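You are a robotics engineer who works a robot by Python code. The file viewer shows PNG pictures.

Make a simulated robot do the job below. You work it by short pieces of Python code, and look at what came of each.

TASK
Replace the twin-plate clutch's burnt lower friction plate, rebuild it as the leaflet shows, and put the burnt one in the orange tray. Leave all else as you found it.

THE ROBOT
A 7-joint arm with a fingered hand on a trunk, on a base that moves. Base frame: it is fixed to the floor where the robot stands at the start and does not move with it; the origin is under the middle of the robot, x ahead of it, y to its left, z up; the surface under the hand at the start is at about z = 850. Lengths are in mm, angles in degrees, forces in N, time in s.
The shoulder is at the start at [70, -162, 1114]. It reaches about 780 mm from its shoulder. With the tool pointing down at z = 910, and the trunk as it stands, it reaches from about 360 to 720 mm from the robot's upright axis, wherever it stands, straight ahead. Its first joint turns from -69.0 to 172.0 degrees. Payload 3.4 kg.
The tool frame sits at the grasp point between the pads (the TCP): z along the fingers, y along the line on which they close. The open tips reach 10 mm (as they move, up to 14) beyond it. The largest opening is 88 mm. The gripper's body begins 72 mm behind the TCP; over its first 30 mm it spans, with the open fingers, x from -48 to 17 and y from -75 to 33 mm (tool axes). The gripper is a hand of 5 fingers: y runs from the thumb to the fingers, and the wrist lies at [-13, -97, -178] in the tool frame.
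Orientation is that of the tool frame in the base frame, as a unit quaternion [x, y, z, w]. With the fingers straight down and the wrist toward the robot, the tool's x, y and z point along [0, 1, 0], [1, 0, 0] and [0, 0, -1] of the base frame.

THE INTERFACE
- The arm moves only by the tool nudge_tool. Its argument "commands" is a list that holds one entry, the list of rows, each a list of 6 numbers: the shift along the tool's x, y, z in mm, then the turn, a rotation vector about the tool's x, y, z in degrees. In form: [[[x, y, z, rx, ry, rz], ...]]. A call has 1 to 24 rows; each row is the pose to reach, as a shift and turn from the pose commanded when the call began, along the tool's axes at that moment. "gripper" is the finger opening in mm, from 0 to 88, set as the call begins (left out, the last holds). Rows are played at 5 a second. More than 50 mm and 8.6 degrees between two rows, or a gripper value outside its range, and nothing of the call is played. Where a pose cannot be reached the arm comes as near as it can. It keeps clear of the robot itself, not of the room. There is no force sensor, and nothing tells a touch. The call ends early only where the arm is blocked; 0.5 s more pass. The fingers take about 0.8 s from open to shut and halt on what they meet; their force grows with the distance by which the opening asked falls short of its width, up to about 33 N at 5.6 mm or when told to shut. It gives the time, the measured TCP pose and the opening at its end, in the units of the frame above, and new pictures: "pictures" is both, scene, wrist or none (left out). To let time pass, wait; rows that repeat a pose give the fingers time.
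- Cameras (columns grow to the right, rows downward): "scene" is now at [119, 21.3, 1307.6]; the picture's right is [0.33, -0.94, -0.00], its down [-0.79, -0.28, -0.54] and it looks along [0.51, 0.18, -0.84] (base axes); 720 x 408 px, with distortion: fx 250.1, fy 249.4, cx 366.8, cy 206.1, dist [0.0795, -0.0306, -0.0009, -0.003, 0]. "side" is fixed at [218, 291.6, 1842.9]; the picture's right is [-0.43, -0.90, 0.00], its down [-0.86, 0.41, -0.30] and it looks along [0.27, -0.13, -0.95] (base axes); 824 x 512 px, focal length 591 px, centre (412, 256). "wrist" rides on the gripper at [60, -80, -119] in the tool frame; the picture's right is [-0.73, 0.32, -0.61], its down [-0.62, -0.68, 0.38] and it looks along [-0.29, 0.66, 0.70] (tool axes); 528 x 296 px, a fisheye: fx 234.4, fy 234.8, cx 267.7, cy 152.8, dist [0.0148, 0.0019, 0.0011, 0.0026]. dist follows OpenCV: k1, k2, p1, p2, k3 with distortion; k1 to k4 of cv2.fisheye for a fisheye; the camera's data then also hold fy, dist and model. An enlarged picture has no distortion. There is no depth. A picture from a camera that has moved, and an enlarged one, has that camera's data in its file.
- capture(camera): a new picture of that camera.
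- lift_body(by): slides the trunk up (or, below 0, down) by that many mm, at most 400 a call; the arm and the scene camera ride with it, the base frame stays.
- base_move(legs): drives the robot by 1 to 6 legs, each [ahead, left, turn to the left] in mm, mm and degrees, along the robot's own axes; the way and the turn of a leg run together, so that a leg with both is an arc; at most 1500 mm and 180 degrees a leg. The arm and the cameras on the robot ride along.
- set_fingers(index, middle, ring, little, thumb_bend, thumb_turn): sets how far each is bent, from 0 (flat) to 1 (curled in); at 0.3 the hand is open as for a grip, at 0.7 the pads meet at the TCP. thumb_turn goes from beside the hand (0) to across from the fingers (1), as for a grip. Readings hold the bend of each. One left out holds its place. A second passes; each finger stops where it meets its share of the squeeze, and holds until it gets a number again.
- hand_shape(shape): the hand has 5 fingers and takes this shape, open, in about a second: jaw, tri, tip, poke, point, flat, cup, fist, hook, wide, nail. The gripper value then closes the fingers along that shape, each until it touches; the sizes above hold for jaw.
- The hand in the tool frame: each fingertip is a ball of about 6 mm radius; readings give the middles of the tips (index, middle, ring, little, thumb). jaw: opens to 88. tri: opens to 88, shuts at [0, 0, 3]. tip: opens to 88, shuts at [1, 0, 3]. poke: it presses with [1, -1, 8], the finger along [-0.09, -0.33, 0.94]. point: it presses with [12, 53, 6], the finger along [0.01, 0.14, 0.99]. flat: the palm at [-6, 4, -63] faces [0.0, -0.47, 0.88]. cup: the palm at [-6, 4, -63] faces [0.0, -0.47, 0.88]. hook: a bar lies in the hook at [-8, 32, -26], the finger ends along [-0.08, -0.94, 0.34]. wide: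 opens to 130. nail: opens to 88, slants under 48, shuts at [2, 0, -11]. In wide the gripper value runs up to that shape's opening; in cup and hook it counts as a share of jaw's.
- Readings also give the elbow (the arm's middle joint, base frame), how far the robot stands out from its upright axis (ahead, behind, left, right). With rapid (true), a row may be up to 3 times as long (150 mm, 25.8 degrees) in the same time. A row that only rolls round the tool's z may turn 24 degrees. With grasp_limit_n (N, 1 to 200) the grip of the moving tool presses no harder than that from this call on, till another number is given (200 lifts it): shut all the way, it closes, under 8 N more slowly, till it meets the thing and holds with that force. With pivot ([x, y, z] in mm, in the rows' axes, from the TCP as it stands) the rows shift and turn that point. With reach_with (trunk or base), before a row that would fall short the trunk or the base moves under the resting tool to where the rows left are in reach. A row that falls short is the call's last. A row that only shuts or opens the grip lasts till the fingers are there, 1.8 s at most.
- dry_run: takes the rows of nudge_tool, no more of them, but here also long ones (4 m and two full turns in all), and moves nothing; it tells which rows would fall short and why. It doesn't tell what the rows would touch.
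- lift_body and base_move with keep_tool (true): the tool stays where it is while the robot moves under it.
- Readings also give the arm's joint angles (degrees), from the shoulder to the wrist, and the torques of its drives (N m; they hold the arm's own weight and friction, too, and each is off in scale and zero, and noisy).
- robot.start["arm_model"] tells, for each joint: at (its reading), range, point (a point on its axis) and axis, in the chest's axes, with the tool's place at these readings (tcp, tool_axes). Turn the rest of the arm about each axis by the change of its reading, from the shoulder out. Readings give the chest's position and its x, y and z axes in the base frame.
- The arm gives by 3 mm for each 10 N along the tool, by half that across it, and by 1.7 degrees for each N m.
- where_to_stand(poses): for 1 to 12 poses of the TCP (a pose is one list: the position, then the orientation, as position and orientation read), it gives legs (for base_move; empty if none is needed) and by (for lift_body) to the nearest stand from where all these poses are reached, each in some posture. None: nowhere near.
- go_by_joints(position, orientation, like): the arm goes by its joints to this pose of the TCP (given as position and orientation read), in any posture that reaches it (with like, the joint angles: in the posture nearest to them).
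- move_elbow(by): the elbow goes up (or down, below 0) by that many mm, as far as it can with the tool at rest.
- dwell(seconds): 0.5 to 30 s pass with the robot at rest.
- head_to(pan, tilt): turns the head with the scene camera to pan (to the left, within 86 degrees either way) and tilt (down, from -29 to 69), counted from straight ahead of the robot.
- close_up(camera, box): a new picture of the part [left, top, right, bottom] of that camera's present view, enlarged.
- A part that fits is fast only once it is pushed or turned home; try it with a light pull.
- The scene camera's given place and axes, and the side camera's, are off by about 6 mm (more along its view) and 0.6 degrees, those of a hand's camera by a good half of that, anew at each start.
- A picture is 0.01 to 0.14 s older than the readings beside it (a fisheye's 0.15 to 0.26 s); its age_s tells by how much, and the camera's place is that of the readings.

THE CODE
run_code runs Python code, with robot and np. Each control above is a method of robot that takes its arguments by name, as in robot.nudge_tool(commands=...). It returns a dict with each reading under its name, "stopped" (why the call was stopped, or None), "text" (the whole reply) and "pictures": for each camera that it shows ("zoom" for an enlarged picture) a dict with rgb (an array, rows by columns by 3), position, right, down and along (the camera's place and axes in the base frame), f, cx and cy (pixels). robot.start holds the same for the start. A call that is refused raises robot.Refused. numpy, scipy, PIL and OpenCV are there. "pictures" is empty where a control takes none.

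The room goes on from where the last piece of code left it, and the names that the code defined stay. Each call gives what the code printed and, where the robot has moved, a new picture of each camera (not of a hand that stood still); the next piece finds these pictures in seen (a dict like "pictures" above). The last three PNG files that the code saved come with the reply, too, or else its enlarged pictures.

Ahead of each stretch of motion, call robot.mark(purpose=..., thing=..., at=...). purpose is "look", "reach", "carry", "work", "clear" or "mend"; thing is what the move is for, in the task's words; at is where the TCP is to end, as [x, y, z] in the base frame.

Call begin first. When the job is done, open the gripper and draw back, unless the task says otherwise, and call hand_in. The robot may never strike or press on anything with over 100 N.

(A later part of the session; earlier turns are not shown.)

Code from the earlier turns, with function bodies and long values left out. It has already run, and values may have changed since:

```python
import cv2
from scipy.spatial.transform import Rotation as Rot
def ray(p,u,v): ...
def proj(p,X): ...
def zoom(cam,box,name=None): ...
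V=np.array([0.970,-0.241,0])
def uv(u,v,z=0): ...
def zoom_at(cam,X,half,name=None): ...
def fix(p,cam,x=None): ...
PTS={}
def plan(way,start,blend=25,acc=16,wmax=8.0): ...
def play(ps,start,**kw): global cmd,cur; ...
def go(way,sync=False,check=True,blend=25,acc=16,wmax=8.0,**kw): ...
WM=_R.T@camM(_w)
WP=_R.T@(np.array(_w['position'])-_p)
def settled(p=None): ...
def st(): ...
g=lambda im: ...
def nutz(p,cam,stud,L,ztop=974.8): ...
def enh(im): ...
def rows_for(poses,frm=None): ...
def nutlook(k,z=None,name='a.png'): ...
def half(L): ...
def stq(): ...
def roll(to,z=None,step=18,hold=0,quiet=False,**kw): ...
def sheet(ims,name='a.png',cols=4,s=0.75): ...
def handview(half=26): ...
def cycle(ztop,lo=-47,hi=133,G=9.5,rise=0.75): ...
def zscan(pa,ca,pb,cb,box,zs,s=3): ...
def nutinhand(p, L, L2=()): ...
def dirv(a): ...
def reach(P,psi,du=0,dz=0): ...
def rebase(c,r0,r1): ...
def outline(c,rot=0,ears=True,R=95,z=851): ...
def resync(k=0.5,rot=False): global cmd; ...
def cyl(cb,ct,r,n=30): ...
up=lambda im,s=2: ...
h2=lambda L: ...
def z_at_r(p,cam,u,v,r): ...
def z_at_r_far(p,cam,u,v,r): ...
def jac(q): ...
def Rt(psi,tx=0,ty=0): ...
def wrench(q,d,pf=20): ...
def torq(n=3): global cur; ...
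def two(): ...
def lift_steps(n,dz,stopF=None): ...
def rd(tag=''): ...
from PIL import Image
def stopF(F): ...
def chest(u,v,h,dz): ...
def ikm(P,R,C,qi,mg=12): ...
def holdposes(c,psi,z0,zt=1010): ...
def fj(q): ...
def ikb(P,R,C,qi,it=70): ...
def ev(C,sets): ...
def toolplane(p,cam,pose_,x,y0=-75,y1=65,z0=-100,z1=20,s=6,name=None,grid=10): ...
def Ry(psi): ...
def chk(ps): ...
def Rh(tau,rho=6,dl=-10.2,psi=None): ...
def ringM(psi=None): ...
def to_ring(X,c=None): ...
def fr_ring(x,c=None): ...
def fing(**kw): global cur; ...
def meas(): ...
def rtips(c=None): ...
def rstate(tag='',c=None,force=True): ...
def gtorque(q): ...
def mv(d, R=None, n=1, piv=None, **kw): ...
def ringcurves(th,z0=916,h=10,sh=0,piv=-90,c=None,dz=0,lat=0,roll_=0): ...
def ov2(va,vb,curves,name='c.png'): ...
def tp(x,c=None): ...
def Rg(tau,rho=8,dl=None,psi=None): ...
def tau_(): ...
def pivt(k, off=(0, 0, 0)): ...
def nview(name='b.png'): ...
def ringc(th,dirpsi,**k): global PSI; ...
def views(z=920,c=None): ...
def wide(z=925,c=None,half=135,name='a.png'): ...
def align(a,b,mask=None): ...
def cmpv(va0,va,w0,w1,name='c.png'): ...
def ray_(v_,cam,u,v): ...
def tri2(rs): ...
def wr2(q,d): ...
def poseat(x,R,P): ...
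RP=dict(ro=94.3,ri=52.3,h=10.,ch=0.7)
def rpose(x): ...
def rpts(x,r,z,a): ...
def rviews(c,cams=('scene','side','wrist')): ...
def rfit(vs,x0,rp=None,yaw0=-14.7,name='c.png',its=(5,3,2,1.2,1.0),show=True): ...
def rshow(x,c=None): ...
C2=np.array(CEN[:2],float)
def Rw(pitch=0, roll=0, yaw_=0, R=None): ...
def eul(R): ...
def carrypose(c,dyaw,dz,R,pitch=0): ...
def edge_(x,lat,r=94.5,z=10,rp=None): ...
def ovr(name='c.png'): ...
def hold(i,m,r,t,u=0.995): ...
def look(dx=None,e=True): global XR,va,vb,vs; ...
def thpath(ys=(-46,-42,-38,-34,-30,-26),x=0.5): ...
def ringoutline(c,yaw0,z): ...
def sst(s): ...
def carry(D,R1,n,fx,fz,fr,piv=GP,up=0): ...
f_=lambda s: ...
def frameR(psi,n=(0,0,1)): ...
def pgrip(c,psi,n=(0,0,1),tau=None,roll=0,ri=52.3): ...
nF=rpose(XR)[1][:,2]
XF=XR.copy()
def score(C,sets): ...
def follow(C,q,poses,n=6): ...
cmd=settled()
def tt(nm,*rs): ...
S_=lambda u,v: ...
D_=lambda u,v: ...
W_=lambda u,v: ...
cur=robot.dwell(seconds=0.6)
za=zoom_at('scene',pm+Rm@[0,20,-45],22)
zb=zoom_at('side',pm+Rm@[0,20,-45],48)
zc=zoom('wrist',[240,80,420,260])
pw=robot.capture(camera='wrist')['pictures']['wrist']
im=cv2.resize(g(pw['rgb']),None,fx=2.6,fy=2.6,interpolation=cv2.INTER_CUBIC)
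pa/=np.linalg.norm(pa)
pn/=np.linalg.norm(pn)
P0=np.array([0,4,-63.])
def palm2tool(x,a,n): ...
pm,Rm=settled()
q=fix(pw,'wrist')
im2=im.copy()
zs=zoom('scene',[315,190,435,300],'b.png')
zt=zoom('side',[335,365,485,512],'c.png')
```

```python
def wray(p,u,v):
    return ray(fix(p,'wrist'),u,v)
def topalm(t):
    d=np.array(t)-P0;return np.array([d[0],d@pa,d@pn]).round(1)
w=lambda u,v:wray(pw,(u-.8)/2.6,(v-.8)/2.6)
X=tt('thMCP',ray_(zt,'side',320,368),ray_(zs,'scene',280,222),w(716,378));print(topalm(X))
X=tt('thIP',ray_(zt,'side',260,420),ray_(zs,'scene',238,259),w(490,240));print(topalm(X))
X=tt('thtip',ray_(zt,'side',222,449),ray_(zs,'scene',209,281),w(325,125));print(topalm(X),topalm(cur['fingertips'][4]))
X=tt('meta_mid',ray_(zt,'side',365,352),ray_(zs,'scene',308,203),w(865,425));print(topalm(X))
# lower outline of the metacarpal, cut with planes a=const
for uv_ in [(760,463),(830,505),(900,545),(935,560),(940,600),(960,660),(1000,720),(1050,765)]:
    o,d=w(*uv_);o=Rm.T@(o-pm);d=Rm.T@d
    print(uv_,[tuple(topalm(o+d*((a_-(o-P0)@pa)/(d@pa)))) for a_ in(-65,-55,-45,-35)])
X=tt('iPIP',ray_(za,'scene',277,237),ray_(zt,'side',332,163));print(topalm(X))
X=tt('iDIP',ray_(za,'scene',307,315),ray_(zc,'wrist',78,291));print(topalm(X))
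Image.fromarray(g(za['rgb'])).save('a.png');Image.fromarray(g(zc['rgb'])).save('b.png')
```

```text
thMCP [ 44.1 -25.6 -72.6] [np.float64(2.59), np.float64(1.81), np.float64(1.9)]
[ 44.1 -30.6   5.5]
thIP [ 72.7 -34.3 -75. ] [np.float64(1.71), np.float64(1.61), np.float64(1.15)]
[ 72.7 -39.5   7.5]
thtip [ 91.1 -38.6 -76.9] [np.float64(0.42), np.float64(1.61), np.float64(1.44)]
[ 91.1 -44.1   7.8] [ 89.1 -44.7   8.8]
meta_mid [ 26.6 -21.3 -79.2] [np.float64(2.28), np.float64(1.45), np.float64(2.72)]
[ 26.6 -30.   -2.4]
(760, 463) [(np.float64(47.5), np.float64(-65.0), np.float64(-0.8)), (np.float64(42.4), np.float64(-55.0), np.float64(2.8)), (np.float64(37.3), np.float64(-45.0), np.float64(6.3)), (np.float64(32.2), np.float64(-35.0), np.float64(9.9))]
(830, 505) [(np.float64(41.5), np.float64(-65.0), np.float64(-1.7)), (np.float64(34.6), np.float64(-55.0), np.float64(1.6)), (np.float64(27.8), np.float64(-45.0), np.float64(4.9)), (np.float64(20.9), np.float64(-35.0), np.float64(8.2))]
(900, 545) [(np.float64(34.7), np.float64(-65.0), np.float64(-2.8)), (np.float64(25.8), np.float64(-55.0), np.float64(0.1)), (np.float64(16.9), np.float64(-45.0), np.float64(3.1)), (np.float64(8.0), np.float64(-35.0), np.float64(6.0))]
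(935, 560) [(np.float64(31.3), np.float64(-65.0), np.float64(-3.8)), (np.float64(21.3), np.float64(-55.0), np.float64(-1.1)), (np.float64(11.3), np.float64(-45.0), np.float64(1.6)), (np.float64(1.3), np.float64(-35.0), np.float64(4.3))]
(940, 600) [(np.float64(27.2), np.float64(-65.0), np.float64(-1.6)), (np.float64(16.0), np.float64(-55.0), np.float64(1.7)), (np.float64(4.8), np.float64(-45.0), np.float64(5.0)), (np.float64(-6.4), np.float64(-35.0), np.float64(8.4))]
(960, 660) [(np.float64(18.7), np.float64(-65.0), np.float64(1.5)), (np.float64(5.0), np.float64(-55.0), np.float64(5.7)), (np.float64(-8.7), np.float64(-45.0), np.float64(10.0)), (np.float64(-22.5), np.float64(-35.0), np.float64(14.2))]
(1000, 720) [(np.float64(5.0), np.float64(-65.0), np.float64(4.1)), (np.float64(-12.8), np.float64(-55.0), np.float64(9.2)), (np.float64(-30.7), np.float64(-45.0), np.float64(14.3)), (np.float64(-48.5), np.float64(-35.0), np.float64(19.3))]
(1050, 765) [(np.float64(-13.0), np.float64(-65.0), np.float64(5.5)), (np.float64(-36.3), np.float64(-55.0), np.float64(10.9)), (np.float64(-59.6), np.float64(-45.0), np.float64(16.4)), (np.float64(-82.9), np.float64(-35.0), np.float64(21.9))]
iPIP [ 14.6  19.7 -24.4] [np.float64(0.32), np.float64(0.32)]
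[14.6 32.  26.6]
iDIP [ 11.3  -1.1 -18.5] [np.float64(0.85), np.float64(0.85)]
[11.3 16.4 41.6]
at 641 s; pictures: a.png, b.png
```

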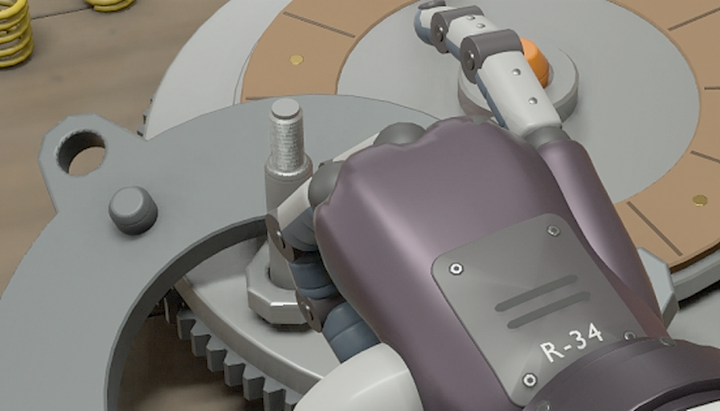

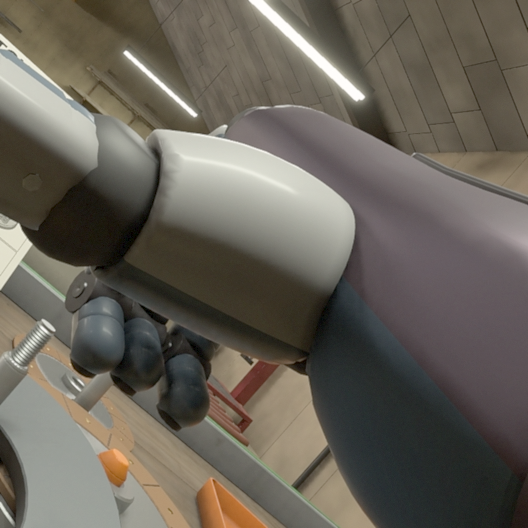

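```python
MCPp={'i':(11,19,-10,0.0,4.0),'m':(-7,22.4,-10.5,0.012,-6.5),'r':(-25,17.3,-10,0.022,-19.7)}
def fchain(k,b):
    x0,a0,n0,db,xt=MCPp[k];b=b+db
    d1=70.4+(b-.86)*86;d2=d1+65.7+(b-.86)*180;d3=d2+37.1+(b-.86)*94
    P=[np.array([a0,n0])]
    for L,d in((38.8,d1),(21.6,d2),(13.6,d3)): P.append(P[-1]+L*np.array([np.cos(np.radians(d)),np.sin(np.radians(d))]))
    xs=[x0,x0+(xt-x0)*.4,x0+(xt-x0)*.75,xt]
    return np.array([[x,*p] for x,p in zip(xs,P)])
for k in 'imr': print(k,fchain(k,.86)[1:].round(1).tolist(),fchain(k,.7)[3].round(1),fchain(k,.95)[1:].round(1).tolist())
def spheres(bs):
    S=[]
    for k,b in zip('imr',bs):
        c=fchain(k,b)
        for j,(r0,r1) in enumerate(((7.5,7.3),(7.3,6.8),(6.8,6))):
            for s in (0.5,0.75,1.0) if j else (.6,.8,1.0): S.append((k+str(j),palm2tool(*(c[j]+(c[j+1]-c[j])*s)),r0+(r1-r0)*s))
    for x,n,r in((5,-7.5,12),(15,-5,12.3),(25,-2.5,12),(33,0.5,10.5),(44,5,9)): S.append(('meta',palm2tool(x,-31,n),r))
    for s in np.linspace(0,1,6): S.append(('thumb',palm2tool(*(np.array([44,-31,5])*(1-s)+s*np.array([89,-44.7,8.8]))),9))
    for x in(-30,-18,-6,6):
        for a in range(-80,11,8): S.append(('palm',palm2tool(x,a,(-8 if a>-40 else -4)),8))
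    S.append(('cam',np.array([60,-80,-119.])+12*np.array([.29,-.66,-.7]),24))
    return S
def d_ringsolid(X,x,yaw0,h=10,pegs=True):
    c,R=rpose(x);Y=(X-c)@R;r=np.hypot(Y[:,0],Y[:,1]);dz=np.maximum(np.maximum(-Y[:,2],Y[:,2]-h),0)
    def box(dr,Yz,lo,hi):
        dz=np.maximum(lo-Yz,Yz-hi);return np.hypot(np.maximum(dr,0),np.maximum(dz,0))+np.minimum(np.maximum(dr,dz),0)
    d=box(np.maximum(52.3-r,r-95),Y[:,2],0,h)
    for k in range(3):
        e=dirv(yaw0+120*k)[:2]
        d=np.minimum(d,box(np.linalg.norm(Y[:,:2]-105.4*e,axis=1)-14.5,Y[:,2],0,h))
        if pegs: d=np.minimum(d,box(np.linalg.norm(Y[:,:2]-72.3*e,axis=1)-7,Y[:,2],0,h+10))
    return d
def d_cyl(X,c,R,lo,hi):
    dr=np.linalg.norm(X[:,:2]-np.array(c)[:2],axis=1)-R;dz=np.maximum(lo-X[:,2],X[:,2]-hi)
    return np.hypot(np.maximum(dr,0),np.maximum(dz,0))+np.minimum(np.maximum(dr,dz),0)
def d_bench(X):
    dv=177-X[:,:2]@np.array(V)[:2];dz=X[:,2]-850.5
    return np.hypot(np.maximum(dv,0),np.maximum(dz,0))+np.minimum(np.maximum(dv,dz),0)
def clear_(ps,bs,x=None,yaw0=6.9,h=10,pegs=True,top=898):
    S=spheres(bs);nm=np.array([s[0] for s in S]);X=ps[0]+np.array([s[1] for s in S])@ps[1].T;r=np.array([s[2] for s in S]);o={}
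    D={'fly':d_cyl(X,C2,133,878,898),'bench':d_bench(X),'stud':np.min([d_cyl(X,PTS[k],7,890,977) for k in 'ABC'],0)}
    if top>898: D['plate']=d_cyl(X,C2,91.5,890,top)
    if x is not None:
        dr=d_ringsolid(X,x,yaw0,h,pegs)-r
        for gk in('i','m','r','meta','thumb','palm'):
            m=np.array([n_==gk or (len(n_)==2 and n_[0]==gk) for n_ in nm]);j=np.where(m)[0][dr[m].argmin()];o[str(nm[j])]=round(float(dr[j]),1)
    for k,d in D.items():
        j=(d-r).argmin();o[k+':'+nm[j]]=round(float((d-r)[j]),1)
    return o
def pg(c,psi,n,th,ae,ne,roll=5,xe=-6.5,yw=0,ri=52.3):
    F=frameR(psi,n)
    R=F@Rot.from_euler('z',yw,degrees=True).as_matrix()@Rot.from_euler('x',roll,degrees=True).as_matrix()@Ry(0)@Rot.from_euler('X',-28.1-th,degrees=True).as_matrix()
    return (np.array(c,float)-ri*F[:,0]-R@palm2tool(xe,ae,ne),R)
print(C2)
for psi in(-3,-7,-11):
  for bs in[(.91,.90,.89)]:
    print(psi,bs)
    for th,ae,ne in[(2,-13,50),(2,-13,28),(5,-2,28.5),(10,8,30),(18,10,30),(23,9,30)]:
        print('  ',th,ae,ne,clear_(pg(XF[:3],psi,nF,th,ae,ne),bs,XF))
```

```text
i [[8.2, 32.0, 26.6], [5.8, 16.5, 41.5], [4.0, 2.9, 43.1]] [ 4.  33.1 56.2] [[8.2, 27.0, 28.0], [5.8, 6.7, 35.3], [4.0, -5.6, 29.5]]
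m [[-6.8, 34.8, 26.3], [-6.6, 18.4, 40.4], [-6.5, 4.8, 41.0]] [-6.5 33.8 55.5] [[-6.8, 29.7, 27.6], [-6.6, 9.0, 33.8], [-6.5, -2.8, 27.1]]
r [[-22.9, 29.1, 27.0], [-21.0, 12.1, 40.3], [-19.7, -1.5, 40.0]] [-19.7  26.5  55.7] [[-22.9, 24.0, 28.2], [-21.0, 3.1, 33.5], [-19.7, -8.3, 26.0]]
[394.14 149.73]
-3 (0.91, 0.9, 0.89)
   2 -13 50 {'i2': 4.4, 'm2': 8.1, 'r2': 0.7, 'meta': 27.2, 'thumb': 27.2, 'palm': 32.5, 'fly:r1': 6.1, 'bench:i1': 43.7, 'stud:r0': 33.0}
   2 -13 28 {'i2': 5.2, 'm2': 9.2, 'r2': 4.8, 'meta': 7.7, 'thumb': 7.6, 'palm': 10.6, 'fly:r1': -8.9, 'bench:i1': 22.9, 'stud:r0': 27.2}
   5 -2 28.5 {'i2': 0.4, 'm2': 0.9, 'r2': 2.3, 'meta': 6.3, 'thumb': 6.3, 'palm': 9.0, 'fly:r0': -4.9, 'bench:i2': 21.6, 'stud:m0': 37.5}
   10 8 30 {'i1': 0.1, 'm2': 0.0, 'r1': 0.2, 'meta': 6.8, 'thumb': 8.0, 'palm': 10.1, 'fly:r0': 0.8, 'bench:i2': 19.5, 'stud:m0': 47.8}
   18 10 30 {'i1': -1.3, 'm2': 0.5, 'r1': -0.9, 'meta': 3.0, 'thumb': 7.6, 'palm': 6.3, 'fly:r0': 3.5, 'bench:i2': 17.6, 'stud:m0': 51.4}
   23 9 30 {'i1': -0.6, 'm2': 0.2, 'r1': -0.8, 'meta': 0.5, 'thumb': 6.8, 'palm': 3.5, 'fly:r0': 4.6, 'bench:i2': 17.5, 'stud:m0': 52.0}
-7 (0.91, 0.9, 0.89)
   2 -13 50 {'i2': 4.4, 'm2': 8.1, 'r2': 0.7, 'meta': 24.6, 'thumb': 24.6, 'palm': 32.5, 'fly:r1': 7.2, 'bench:thumb': 41.8, 'stud:r0': 34.3}
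   2 -13 28 {'i2': 5.2, 'm2': 9.2, 'r2': 4.8, 'meta': 7.7, 'thumb': 7.4, 'palm': 10.6, 'fly:r1': -7.3, 'bench:thumb': 20.4, 'stud:m0': 27.6}
   5 -2 28.5 {'i2': 0.4, 'm2': 0.9, 'r2': 2.3, 'meta': 6.3, 'thumb': 6.3, 'palm': 9.0, 'fly:r0': -4.3, 'bench:i2': 20.7, 'stud:m0': 38.0}
   10 8 30 {'i1': 0.1, 'm2': 0.0, 'r1': 0.2, 'meta': 6.8, 'thumb': 8.0, 'palm': 10.1, 'fly:r0': 2.9, 'bench:i2': 18.4, 'stud:m0': 48.4}
   18 10 30 {'i1': -1.3, 'm2': 0.5, 'r1': -0.9, 'meta': 3.0, 'thumb': 7.6, 'palm': 6.3, 'fly:r0': 5.6, 'bench:i2': 16.5, 'stud:m0': 52.0}
   23 9 30 {'i1': -0.6, 'm2': 0.2, 'r1': -0.8, 'meta': 0.5, 'thumb': 6.8, 'palm': 3.5, 'fly:r0': 6.4, 'bench:i2': 16.4, 'stud:m0': 52.6}
-11 (0.91, 0.9, 0.89)
   2 -13 50 {'i2': 4.4, 'm2': 8.1, 'r2': 0.7, 'meta': 22.5, 'thumb': 22.5, 'palm': 32.5, 'fly:r1': 8.6, 'bench:thumb': 39.7, 'stud:m0': 34.9}
   2 -13 28 {'i2': 5.2, 'm2': 9.2, 'r2': 4.8, 'meta': 5.0, 'thumb': 5.0, 'palm': 10.6, 'fly:r1': -5.6, 'bench:thumb': 18.0, 'stud:m0': 27.8}
   5 -2 28.5 {'i2': 0.4, 'm2': 0.9, 'r2': 2.3, 'meta': 6.3, 'thumb': 5.6, 'palm': 9.0, 'fly:r0': -2.8, 'bench:thumb': 19.2, 'stud:m0': 38.4}
   10 8 30 {'i1': 0.1, 'm2': 0.0, 'r1': 0.2, 'meta': 6.8, 'thumb': 6.7, 'palm': 10.1, 'fly:r0': 5.0, 'bench:i2': 17.4, 'stud:m0': 49.0}
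   18 10 30 {'i1': -1.3, 'm2': 0.5, 'r1': -0.9, 'meta': 3.0, 'thumb': 5.7, 'palm': 6.3, 'fly:r0': 7.8, 'bench:i2': 15.4, 'stud:m0': 52.6}
   23 9 30 {'i1': -0.6, 'm2': 0.2, 'r1': -0.8, 'meta': 0.5, 'thumb': 4.7, 'palm': 3.5, 'fly:r0': 8.4, 'bench:thumb': 15.3, 'stud:m0': 53.2}
at 641 s; pictures: none, as the robot has not moved
```

```python
import itertools
def evalc(psi,yw,roll_,th,ae,ne,b0,back=0):
    P=pg(XF[:3],psi,nF,th,ae,ne,roll_,yw=yw);F=frameR(psi,nF);m=1e9;why=''
    for h_,bk in((25,back),(16,back),(8,back),(0,back*.5),(0,0)):
        o=clear_((P[0]+F[:,2]*h_+F[:,0]*bk,P[1]),(b0+.01,b0,b0-.02),XF)
        for k,v in o.items():
            if v<m:m,why=v,k+'@%d'%h_
    for b in np.arange(b0,.93,.03):
        o=clear_(P,(b+.01,b,b-.02),None)
        for k,v in o.items():
            if v<m:m,why=v,k+'@b%.2f'%b
    return m,why
res_=[]
for psi,yw,roll_,th,ae,ne,b0,back in itertools.product((-8,-14),(0,6),(3,),(14,20),(9,13),(30,33),(.74,.78,.82),(0,6)):
    m,why=evalc(psi,yw,roll_,th,ae,ne,b0,back);res_.append((m,why,psi,yw,roll_,th,ae,ne,b0,back))
res_.sort(reverse=True)
for r in res_[:14]: print(r)
```

```text
(4.1, 'meta@0', -14, 6, 3, 20, 13, 33, 0.78, 6)
(3.9, 'fly:r1@0', -14, 6, 3, 20, 13, 33, 0.74, 0)
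(3.6, 'fly:r1@0', -14, 6, 3, 14, 13, 33, 0.74, 0)
(3.5, 'fly:r1@0', -14, 0, 3, 20, 13, 33, 0.74, 0)
(3.3, 'thumb@0', -14, 0, 3, 14, 13, 33, 0.78, 6)
(3.3, 'fly:r1@0', -14, 6, 3, 14, 13, 30, 0.78, 6)
(3.2, 'fly:r1@0', -14, 0, 3, 14, 13, 33, 0.74, 0)
(2.8, 'i2@25', -14, 6, 3, 14, 13, 33, 0.78, 6)
(2.8, 'fly:r1@0', -14, 6, 3, 20, 9, 33, 0.78, 6)
(2.5, 'fly:r1@0', -14, 6, 3, 14, 9, 33, 0.78, 6)
(2.3, 'fly:r1@0', -14, 6, 3, 20, 13, 30, 0.74, 0)
(2.2, 'i2@25', -14, 6, 3, 20, 9, 33, 0.78, 0)
(2.1, 'thumb@0', -14, 0, 3, 20, 13, 33, 0.78, 6)
(2.1, 'fly:r1@0', -14, 6, 3, 14, 13, 30, 0.74, 0)
at 641 s; pictures: none, as the robot has not moved
```

```python
GPS=dict(psi=-14,yw=6,roll=3,th=20,ae=13,ne=32)
Pg=pg(XF[:3],-14,nF,20,13,32,3,yw=6);Fg=frameR(-14,nF)
Pup=(Pg[0]+Fg[:,2]*30+Fg[:,0]*4,Pg[1])
print(Pg[0],Rot.from_matrix(Ry(0).T@Pg[1]).as_euler('XYZ',degrees=True))
Cn=(np.array(cur['chest position']),np.array(cur['chest axes']).T);qq=np.array(cur['joint angles'])
Plift=pg([350,262,1010],-12,(0,0,1),26,9,31,5,yw=6)
PK2=uv(490,280,870)
Pover=pg([PK2[0],PK2[1],1000],-14,(0,0,1),26,9,31,5,yw=6)
nK=np.array([*(np.array(V)[:2]*np.tan(np.radians(6))),1])
Ppark=pg([PK2[0],PK2[1],860.5],-14,nK,26,9,31,5,yw=6)
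for o in follow(Cn,qq,[cmd,Pup,Pg,Plift,Pover,Ppark]): print(o)
ps=plan([(Pup[0],Pup[1]),(Pg[0],Pg[1]),Plift,Pover,Ppark],cmd)
print(len(ps));r=robot.dry_run(commands=[rows_for([Pup,Pg,Plift,Pover,Ppark],cmd)]);print(r['text'])
print(clear_(Ppark,(.95,.94,.93)))
```

```text
[313.05 280.71 869.3 ] [-61.3  -13.03  -8.77]
(24, array([ 15.,  32., -44.,  94., -81., -33., 100.]), array([-131.,  210.,  954.]))
(51, array([ 13.,  28., -39.,  86., -96., -29., 113.]), array([-135.,  230.,  941.]))
(34, array([ 22.,  37., -36., 110., -30., -36.,  74.]), array([-113.,  181.,  980.]))
(33, array([ 25.,  10., -43., 101., -44., -46.,  66.]), array([-51., 307., 939.]))
(34, array([ 25.,  11., -53.,  78., -61., -41.,  96.]), array([-55., 306., 937.]))
15
every row is in reach
fingertips at the last pose, as now bent (base frame): [[337.0, 432.0, 852.0], [337.0, 421.0, 854.0], [330.0, 409.0, 853.0], [374.0, 374.0, 898.0], [295.0, 523.0, 876.0]]
{'fly:r0': 115.2, 'bench:r1': 1.9, 'stud:palm': 136.7}
at 641 s; pictures: scene, wrist, side
```

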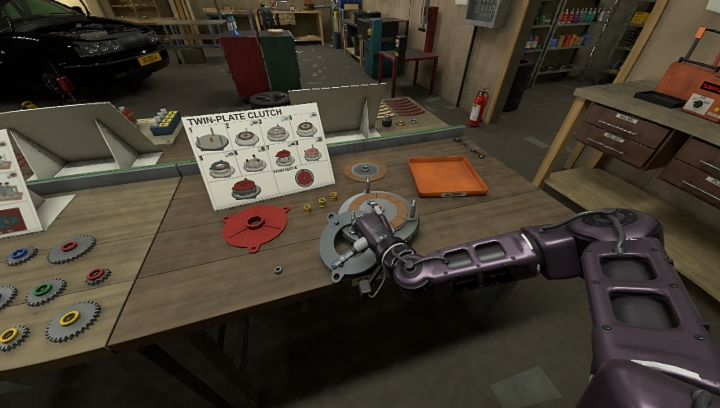

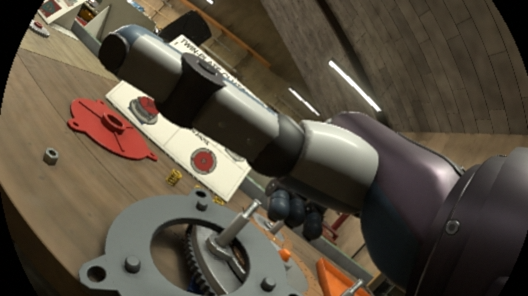

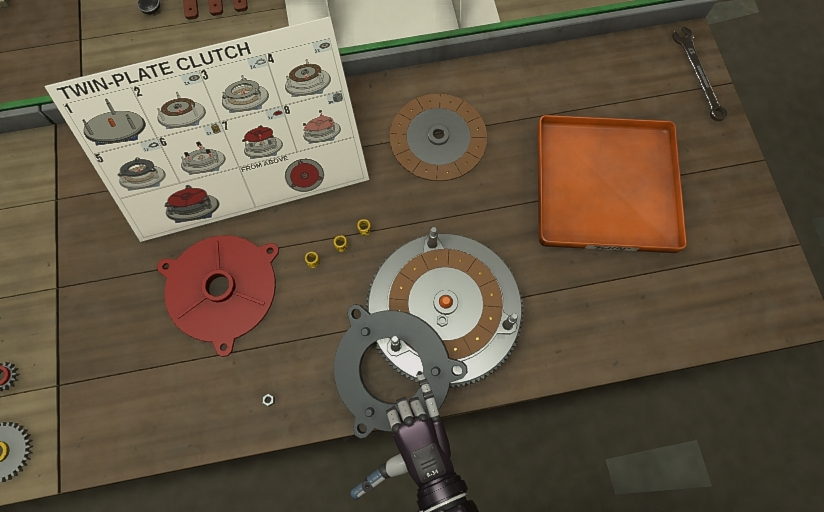

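```python
robot.mark(purpose='mend',thing='pressure ring',at=[float(x) for x in Pg[0]])
def hook(i,m,r): fing(index=i,middle=m,ring=r,little=0.0,thumb_bend=0.0,thumb_turn=0.0)
hook(.77,.76,.745)
cur=robot.move_elbow(by=-150);print(cur['joint angles'],cur['elbow'],cur['position'],cur['stopped'])
print([topalm(t) for t in cur['fingertips']],[fchain(k,b)[3].round(1) for k,b in zip('imr',cur['bend'])])
ps=plan([(Pup[0]+np.array([0,0,25]),Pup[1],30,15),(Pup[0],Pup[1],12)],cmd)
for p_ in ps: print(p_[0].round(0),clear_(p_,(.77,.76,.745),XF))
print(chk(ps))
```

```text
641.6 bend [0.78, 0.76, 0.74, 0.0, 0.0, 0.06] tips [[4.2, -7.0, -6.6], [-8.7, -4.8, -6.0], [-21.7, -1.5, -7.2], [89.1, -39.6, -76.3]] None
[24.5, 48.5, -42.7, 124.2, -13.7, -47.5, 65.3] [-130.7, 138.7, 1019.5] [275.4, 290.7, 998.5] None
[array([ 4.1, 18.1, 54.9]), array([-8.7, 19.1, 54.4]), array([-22.2,  23.3,  53.3]), array([-46.2,  67.6,   0.7]), array([ 89.1, -44.7,   8.8])] [array([ 4. , 18.1, 53.1]), array([-6.5, 21.1, 52.4]), array([-19.7,  18. ,  53.7])]
[281. 290. 990.] {'i2': 90.7, 'm2': 88.1, 'r2': 80.0, 'meta': 137.8, 'thumb': 139.4, 'palm': 130.4, 'fly:r2': 95.8, 'bench:i2': 134.9, 'stud:m1': 81.2}
[289. 290. 973.] {'i2': 72.9, 'm2': 71.6, 'r2': 66.0, 'meta': 116.0, 'thumb': 116.0, 'palm': 110.5, 'fly:r2': 78.2, 'bench:i2': 116.8, 'stud:m1': 71.4}
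[300. 289. 948.] {'i2': 48.7, 'm2': 49.1, 'r2': 43.3, 'meta': 82.4, 'thumb': 82.4, 'palm': 81.1, 'fly:r2': 53.7, 'bench:i2': 91.1, 'stud:r1': 61.9}
[308. 289. 930.] {'i2': 32.4, 'm2': 34.8, 'r2': 28.4, 'meta': 57.6, 'thumb': 55.8, 'palm': 59.1, 'fly:r2': 36.2, 'bench:thumb': 69.1, 'stud:r1': 55.7}
[311. 289. 919.] {'i2': 23.1, 'm2': 26.7, 'r2': 20.4, 'meta': 44.8, 'thumb': 42.4, 'palm': 47.5, 'fly:r2': 26.8, 'bench:thumb': 55.0, 'stud:r1': 53.6}
[311. 289. 908.] {'i2': 13.4, 'm2': 18.3, 'r2': 12.7, 'meta': 35.3, 'thumb': 33.0, 'palm': 37.9, 'fly:r2': 19.1, 'bench:thumb': 46.3, 'stud:r1': 53.1}
[311. 289. 898.] {'i2': 6.9, 'm2': 12.7, 'r2': 8.7, 'meta': 28.5, 'thumb': 26.2, 'palm': 30.3, 'fly:r2': 15.7, 'bench:i2': 40.1, 'stud:r1': 53.1}
ok
at 643 s; pictures: scene, wrist, side
```

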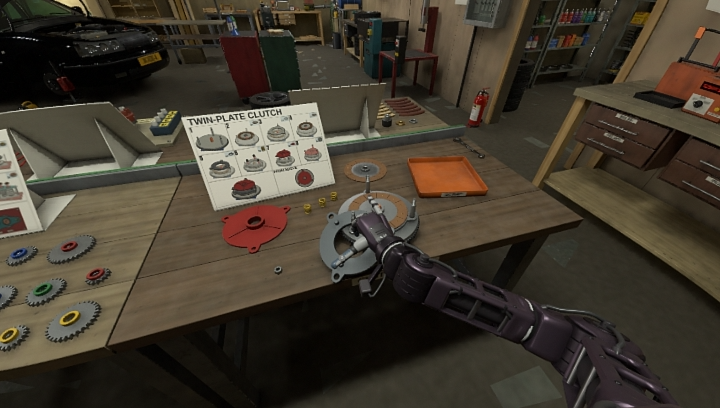

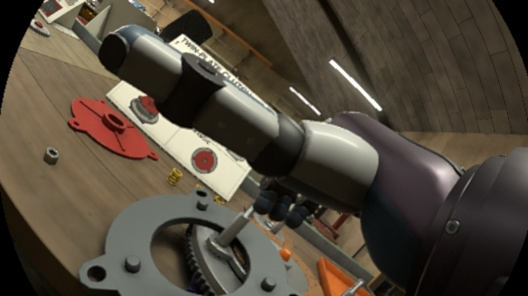

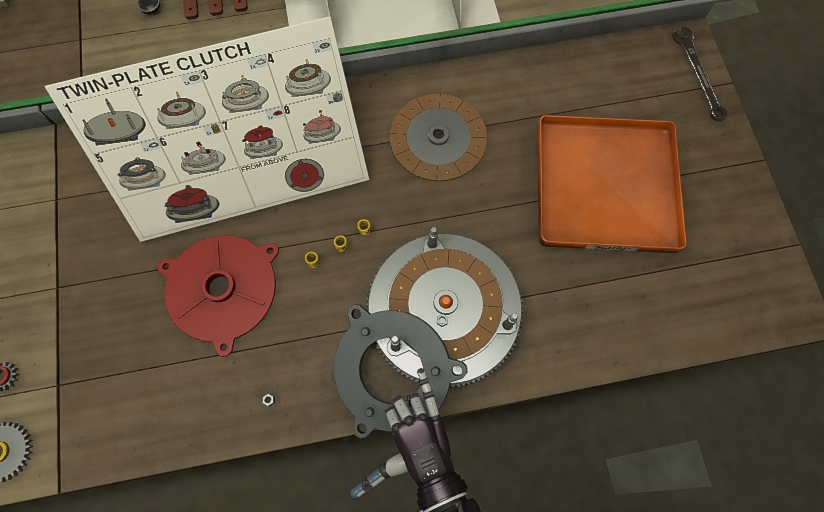

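```python
ok=play(ps,cmd);st()
print(clear_(settled(),cur['bend'][:3],XF))
vs=rviews(XF[:3]);x_,n_,e_=rfit(vs,XF,yaw0=6.9,its=(3,2,1.2,1.0));print(x_,n_,e_)
```

```text
t 645.1 tcp [308.6  288.41 897.79] yaw 16.2 tilt [ 48.98 -12.69] err [-2.61 -0.97 -0.45] (end [-1.91  0.02 -2.44] ) gap 99.6 q [8.7, 25.1, -30.5, 94.2, -87.3, -22.6, 98.0] tq [7.47, 2.19, 2.72, 3.76, -0.11, -0.4, 0.03]
{'i2': 5.0, 'm2': 10.4, 'r2': 7.0, 'meta': 29.3, 'thumb': 27.7, 'palm': 31.2, 'fly:r2': 15.8, 'bench:i2': 39.7, 'stud:r1': 54.6}
[337.67 272.06 897.44  10.4  -19.85] 999 0.19085155690897013
at 645 s; pictures: scene, wrist, side
```

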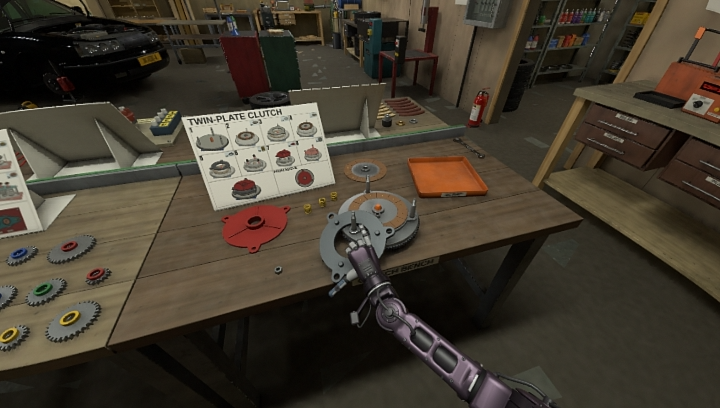

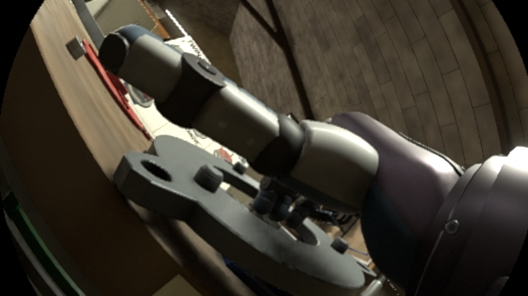

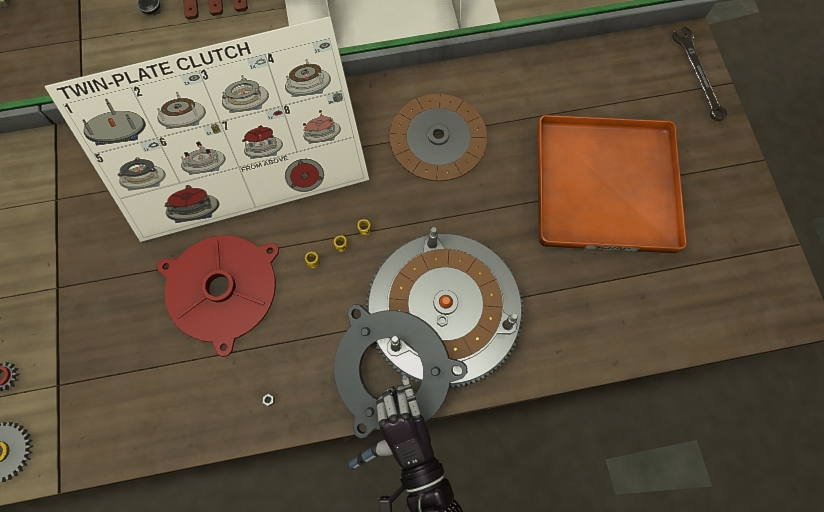

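```python
XF2=(np.array(x_)*2+XF)/3;nF2=rpose(XF2)[1][:,2]
Pg=pg(XF2[:3],-14,nF2,20,13.5,31.5,3,yw=6);Fg=frameR(-14,nF2)
off=np.array([1.8,0.6,0.3])
for b in(.76,.8,.84,.88): print(b,clear_(Pg,(b+.01,b,b-.015),XF2))
ok=go([(Pg[0]+off+Fg[:,2]*8+Fg[:,0]*2.5,Pg[1],10,3),(Pg[0]+off,Pg[1],5)])
print(clear_(settled(),cur['bend'][:3],XF2),cur['bend'])
zoom('wrist',[130,90,430,296],'a.png');zoom_at('scene',XF2[:3]+np.array([-25,0,0]),50,'b.png');zoom_at('side',XF2[:3]+np.array([-30,0,0]),80,'c.png')
```

```text
0.76 {'i0': 6.8, 'm0': 12.7, 'r0': 6.3, 'meta': 5.4, 'thumb': 12.5, 'palm': 6.9, 'fly:r1': 5.2, 'bench:i2': 10.6, 'stud:m1': 49.2}
0.8 {'i1': 3.6, 'm2': 9.2, 'r0': 4.5, 'meta': 5.4, 'thumb': 12.5, 'palm': 6.9, 'fly:r1': 8.5, 'bench:i2': 9.7, 'stud:m1': 54.0}
0.84 {'i1': -0.2, 'm2': 4.7, 'r1': 2.2, 'meta': 5.4, 'thumb': 12.5, 'palm': 6.9, 'fly:r1': 11.8, 'bench:i2': 10.4, 'stud:m0': 55.7}
0.88 {'i1': -3.4, 'm1': 1.2, 'r1': -1.0, 'meta': 5.4, 'thumb': 12.5, 'palm': 6.9, 'fly:r0': 12.3, 'bench:i2': 12.4, 'stud:m0': 57.0}
t 646.4 tcp [312.12 281.53 869.01] yaw 17.7 tilt [ 48.67 -13.31] err [-2.09  0.89  0.02] (end [-3.01  0.36 -1.09] ) gap 99.6 q [10.9, 26.3, -34.5, 87.3, -97.2, -25.6, 110.2] tq [6.5, 2.25, 3.42, 4.03, -0.1, -0.47, -0.04]
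{'i1': 6.4, 'm0': 13.0, 'r0': 7.1, 'meta': 6.3, 'thumb': 12.7, 'palm': 7.7, 'fly:r1': 6.1, 'bench:i2': 10.9, 'stud:r1': 49.5} [0.77, 0.76, 0.74, 0.0, 0.0, 0.06]
at 646 s; pictures: scene, wrist, side, a.png, b.png, c.png
```

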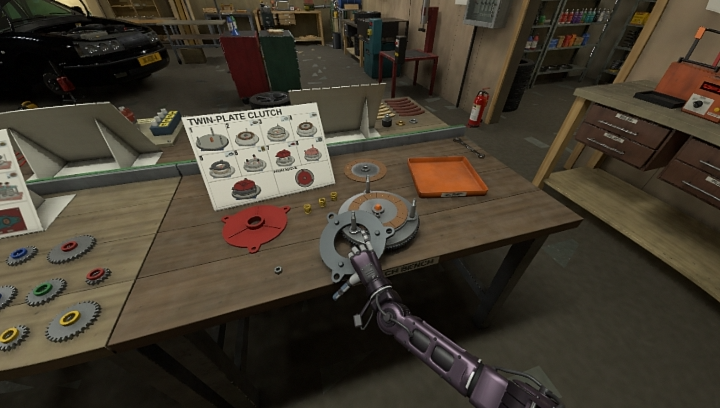

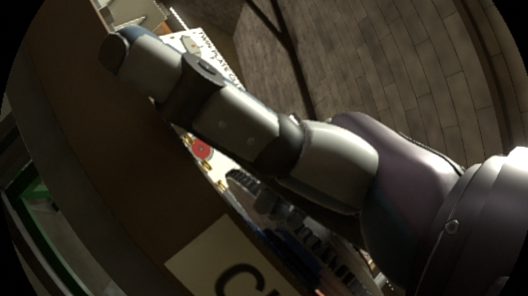

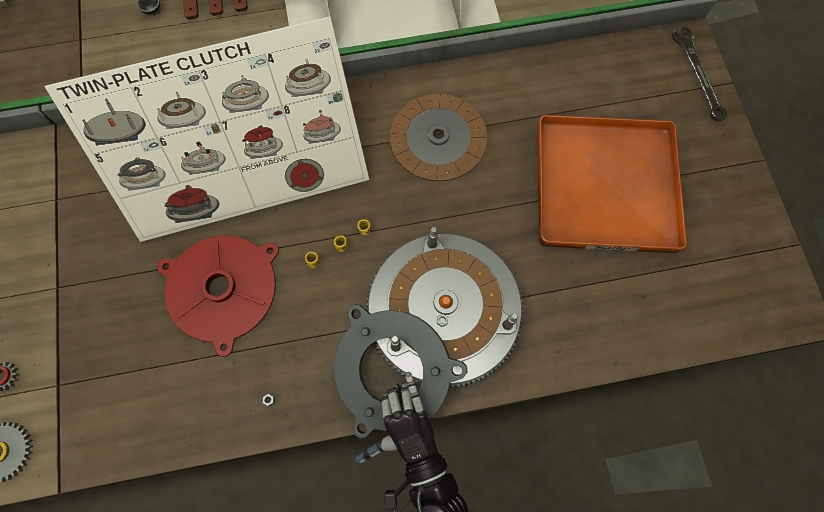

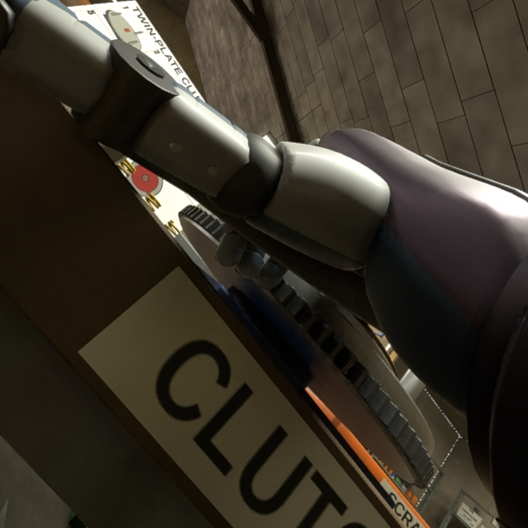

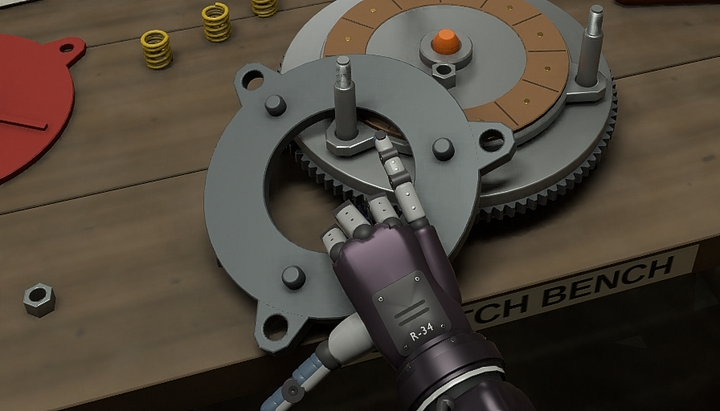

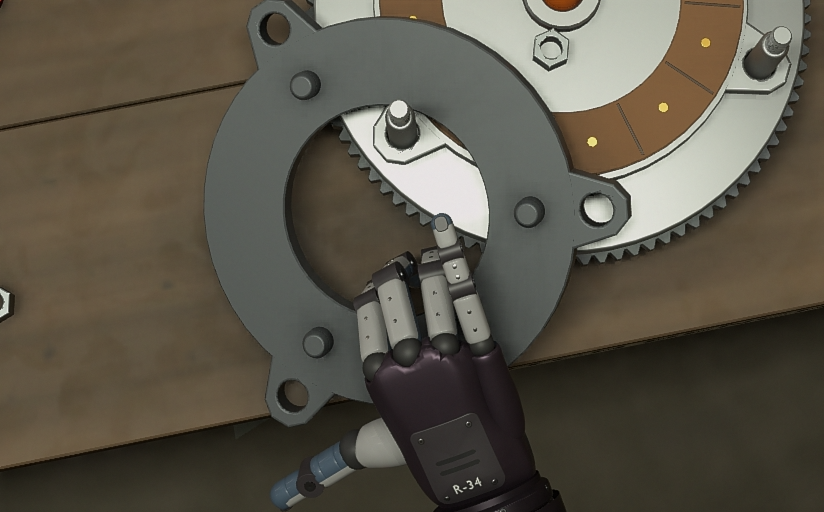

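```python
ok=go([(cmd[0]-Fg[:,2]*4,cmd[1],4)])
print(clear_(settled(),cur['bend'][:3],XF2))
hook(1.0,1.0,1.0)
def ring_in_hand(x,ps=None):
    p,R=ps or meas();c,Rr=rpose(x);n=R.T@Rr[:,2];c_=R.T@(c-p)
    npal=np.array([n[0],n@pa,n@pn]);cp=np.array([c_[0],(c_-P0)@pa,(c_-P0)@pn])
    th=np.degrees(np.arctan2(npal[1],-npal[2]));ro=np.degrees(np.arcsin(npal[0]))
    # bore's lower edge at x=-6.5
    t=np.linspace(0,2*np.pi,1440);E=(rpts(x,52.3,0,t)-p)@R;Ep=np.c_[E[:,0],(E-P0)@pa,(E-P0)@pn];m=Ep[:,1]<cp[1]
    out=[Ep[m][np.abs(Ep[m,0]-x0).argmin()][1:].round(1).tolist() for x0 in(6,-6.5,-21)]
    O=(rpts(x,94.5,RP['h'],t)-p)@R;Op=np.c_[O[:,0],(O-P0)@pa,(O-P0)@pn];m=Op[:,1]<cp[1]
    o2=[Op[m][np.abs(Op[m,0]-x0).argmin()][1:].round(1).tolist() for x0 in(20,-7)]
    print('theta %.1f roll %.1f centre(palm)'%(th,ro),cp.round(1),'edge i,m,r',out,'rim x20,x-7',o2)
    return c_,n
def rlook(x0,yaw0,its=(6,3,2,1.2,1.0)):
    global vs
    vs=rviews(np.array(x0)[:3],('scene','side'));x,n_,e_=rfit(vs,x0,yaw0=yaw0,its=its);print('ring',x,n_,round(e_,2));ring_in_hand(x);return x
X1=rlook(XF2,6.9)
print([topalm(t) for t in cur['fingertips'][:3]])
zoom('wrist',[130,90,430,296],'a.png')
```

```text
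t 646.9 tcp [313.86 279.2  864.83] yaw 17.5 tilt [ 48.65 -13.23] err [-1.06 -0.13 -0.45] (end [-2.22  0.77 -0.77] ) gap 99.6 q [11.4, 26.5, -35.3, 86.2, -98.3, -26.2, 111.9] tq [7.56, 2.68, 3.25, 3.5, -0.17, -0.54, 0.02]
{'i0': 4.3, 'm0': 9.8, 'r0': 3.9, 'meta': 2.9, 'thumb': 12.0, 'palm': 2.8, 'fly:r1': 3.2, 'bench:i2': 6.7, 'stud:r1': 47.8}
648.2 bend [0.88, 0.93, 0.92, 0.0, 0.0, 0.06] tips [[2.6, -15.2, -27.5], [-8.1, -15.0, -36.6], [-18.6, -21.0, -37.2], [89.1, -39.6, -76.3]] None
ring [334.81 273.39 897.     9.94 -20.58] 768 0.17
theta 20.5 roll 4.3 centre(palm) [-11.5  59.8  44.1] edge i,m,r [[13.1, 28.1], [10.9, 26.3], [11.8, 25.5]] rim x20,x-7 [[-21.2, 5.7], [-25.3, 2.1]]
[array([ 2.6, -0.2, 40.4]), array([-8.1, -4.3, 32.2]), array([-18.6,  -9.9,  34.5])]
at 648 s; pictures: scene, wrist, side, c.png, a.png
```

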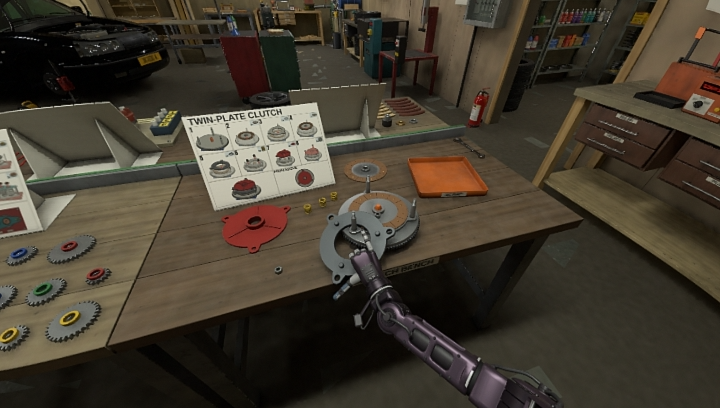

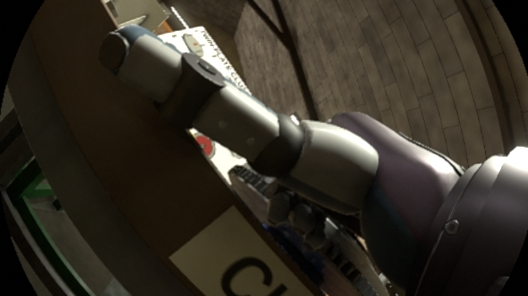

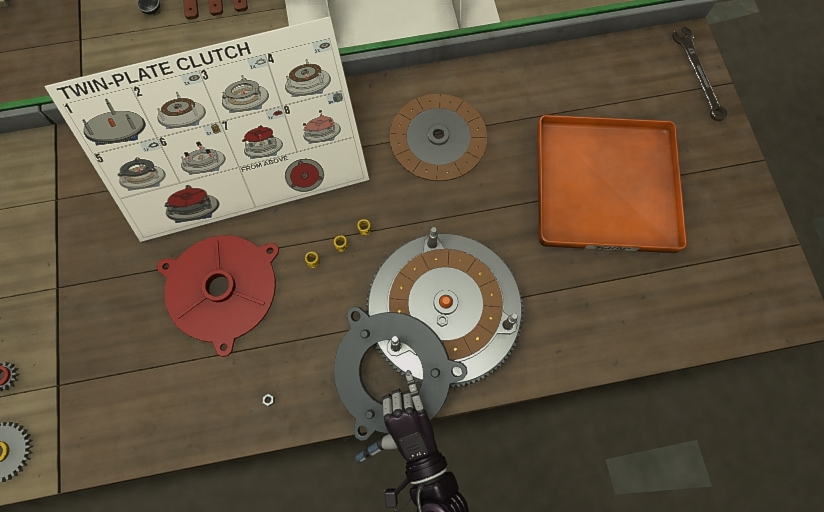

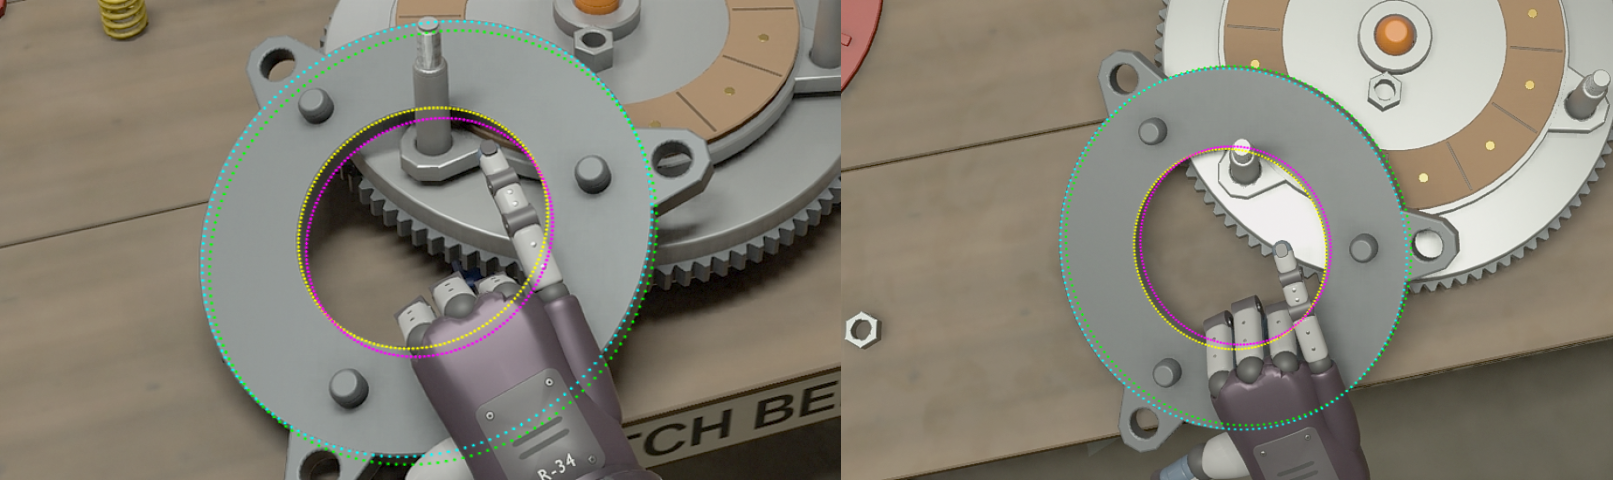

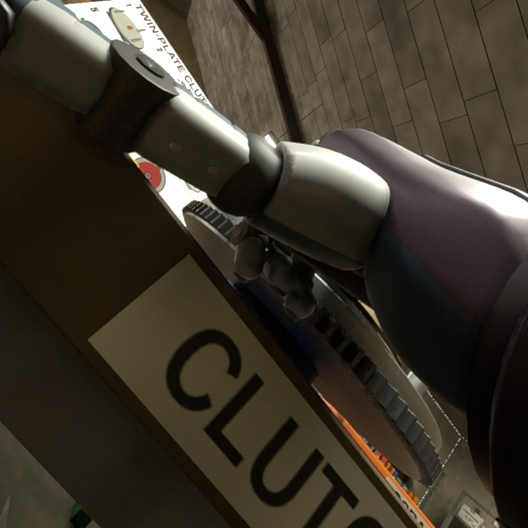

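```python
PSI=-10.0
EP=palm2tool(-6.5,11,28)
robot.mark(purpose='mend',thing='pressure ring',at=[float(x) for x in cmd[0]+np.array([6,-4,25])])
print(ringM().round(2))
def wmv(D,R=None,n=3,piv=None,**kw):
    return mv(ringM().T@np.array(D,float),R,n,EP if piv is None else piv,**kw)
ok=wmv([5,-3,25],Rw(pitch=-2,roll=2),n=6);st();print(cur['bend'],[topalm(t) for t in cur['fingertips'][:3]])
x0=X1+np.array([4,-2,12,-6,3]);X2=rlook(x0,6.9,its=(10,6,3,2,1.2,1.0))
zoom('wrist',[130,90,430,296],'a.png')
```

```text
[[-0.98  0.17  0.  ]
 [ 0.17  0.98  0.  ]
 [-0.    0.    1.  ]]
t 650.0 tcp [319.49 275.84 889.57] yaw 15.3 tilt [ 49.35 -12.78] err [-1.13 -0.97 -1.84] (end [-1.82 -0.5  -3.61] ) gap 82.2 q [11.5, 26.3, -32.9, 89.4, -94.6, -24.7, 108.9] tq [16.0, 1.45, 7.92, 10.61, -1.33, -2.55, 0.01]
[0.96, 0.98, 0.96, 0.0, 0.0, 0.07] [array([ 3.8, -2. , 22.7]), array([-7.9, -3.8, 22.8]), array([-22. ,  -6.2,  21.8])]
ring [339.13 267.99 911.29   0.8  -10.08] 764 0.18
theta 31.8 roll -3.1 centre(palm) [-10.3  55.1  51.8] edge i,m,r [[13.4, 24.9], [10.9, 24.2], [11.3, 25.3]] rim x20,x-7 [[-14.7, -5.2], [-19.7, -6.6]]
at 650 s; pictures: scene, wrist, side, c.png, a.png
```

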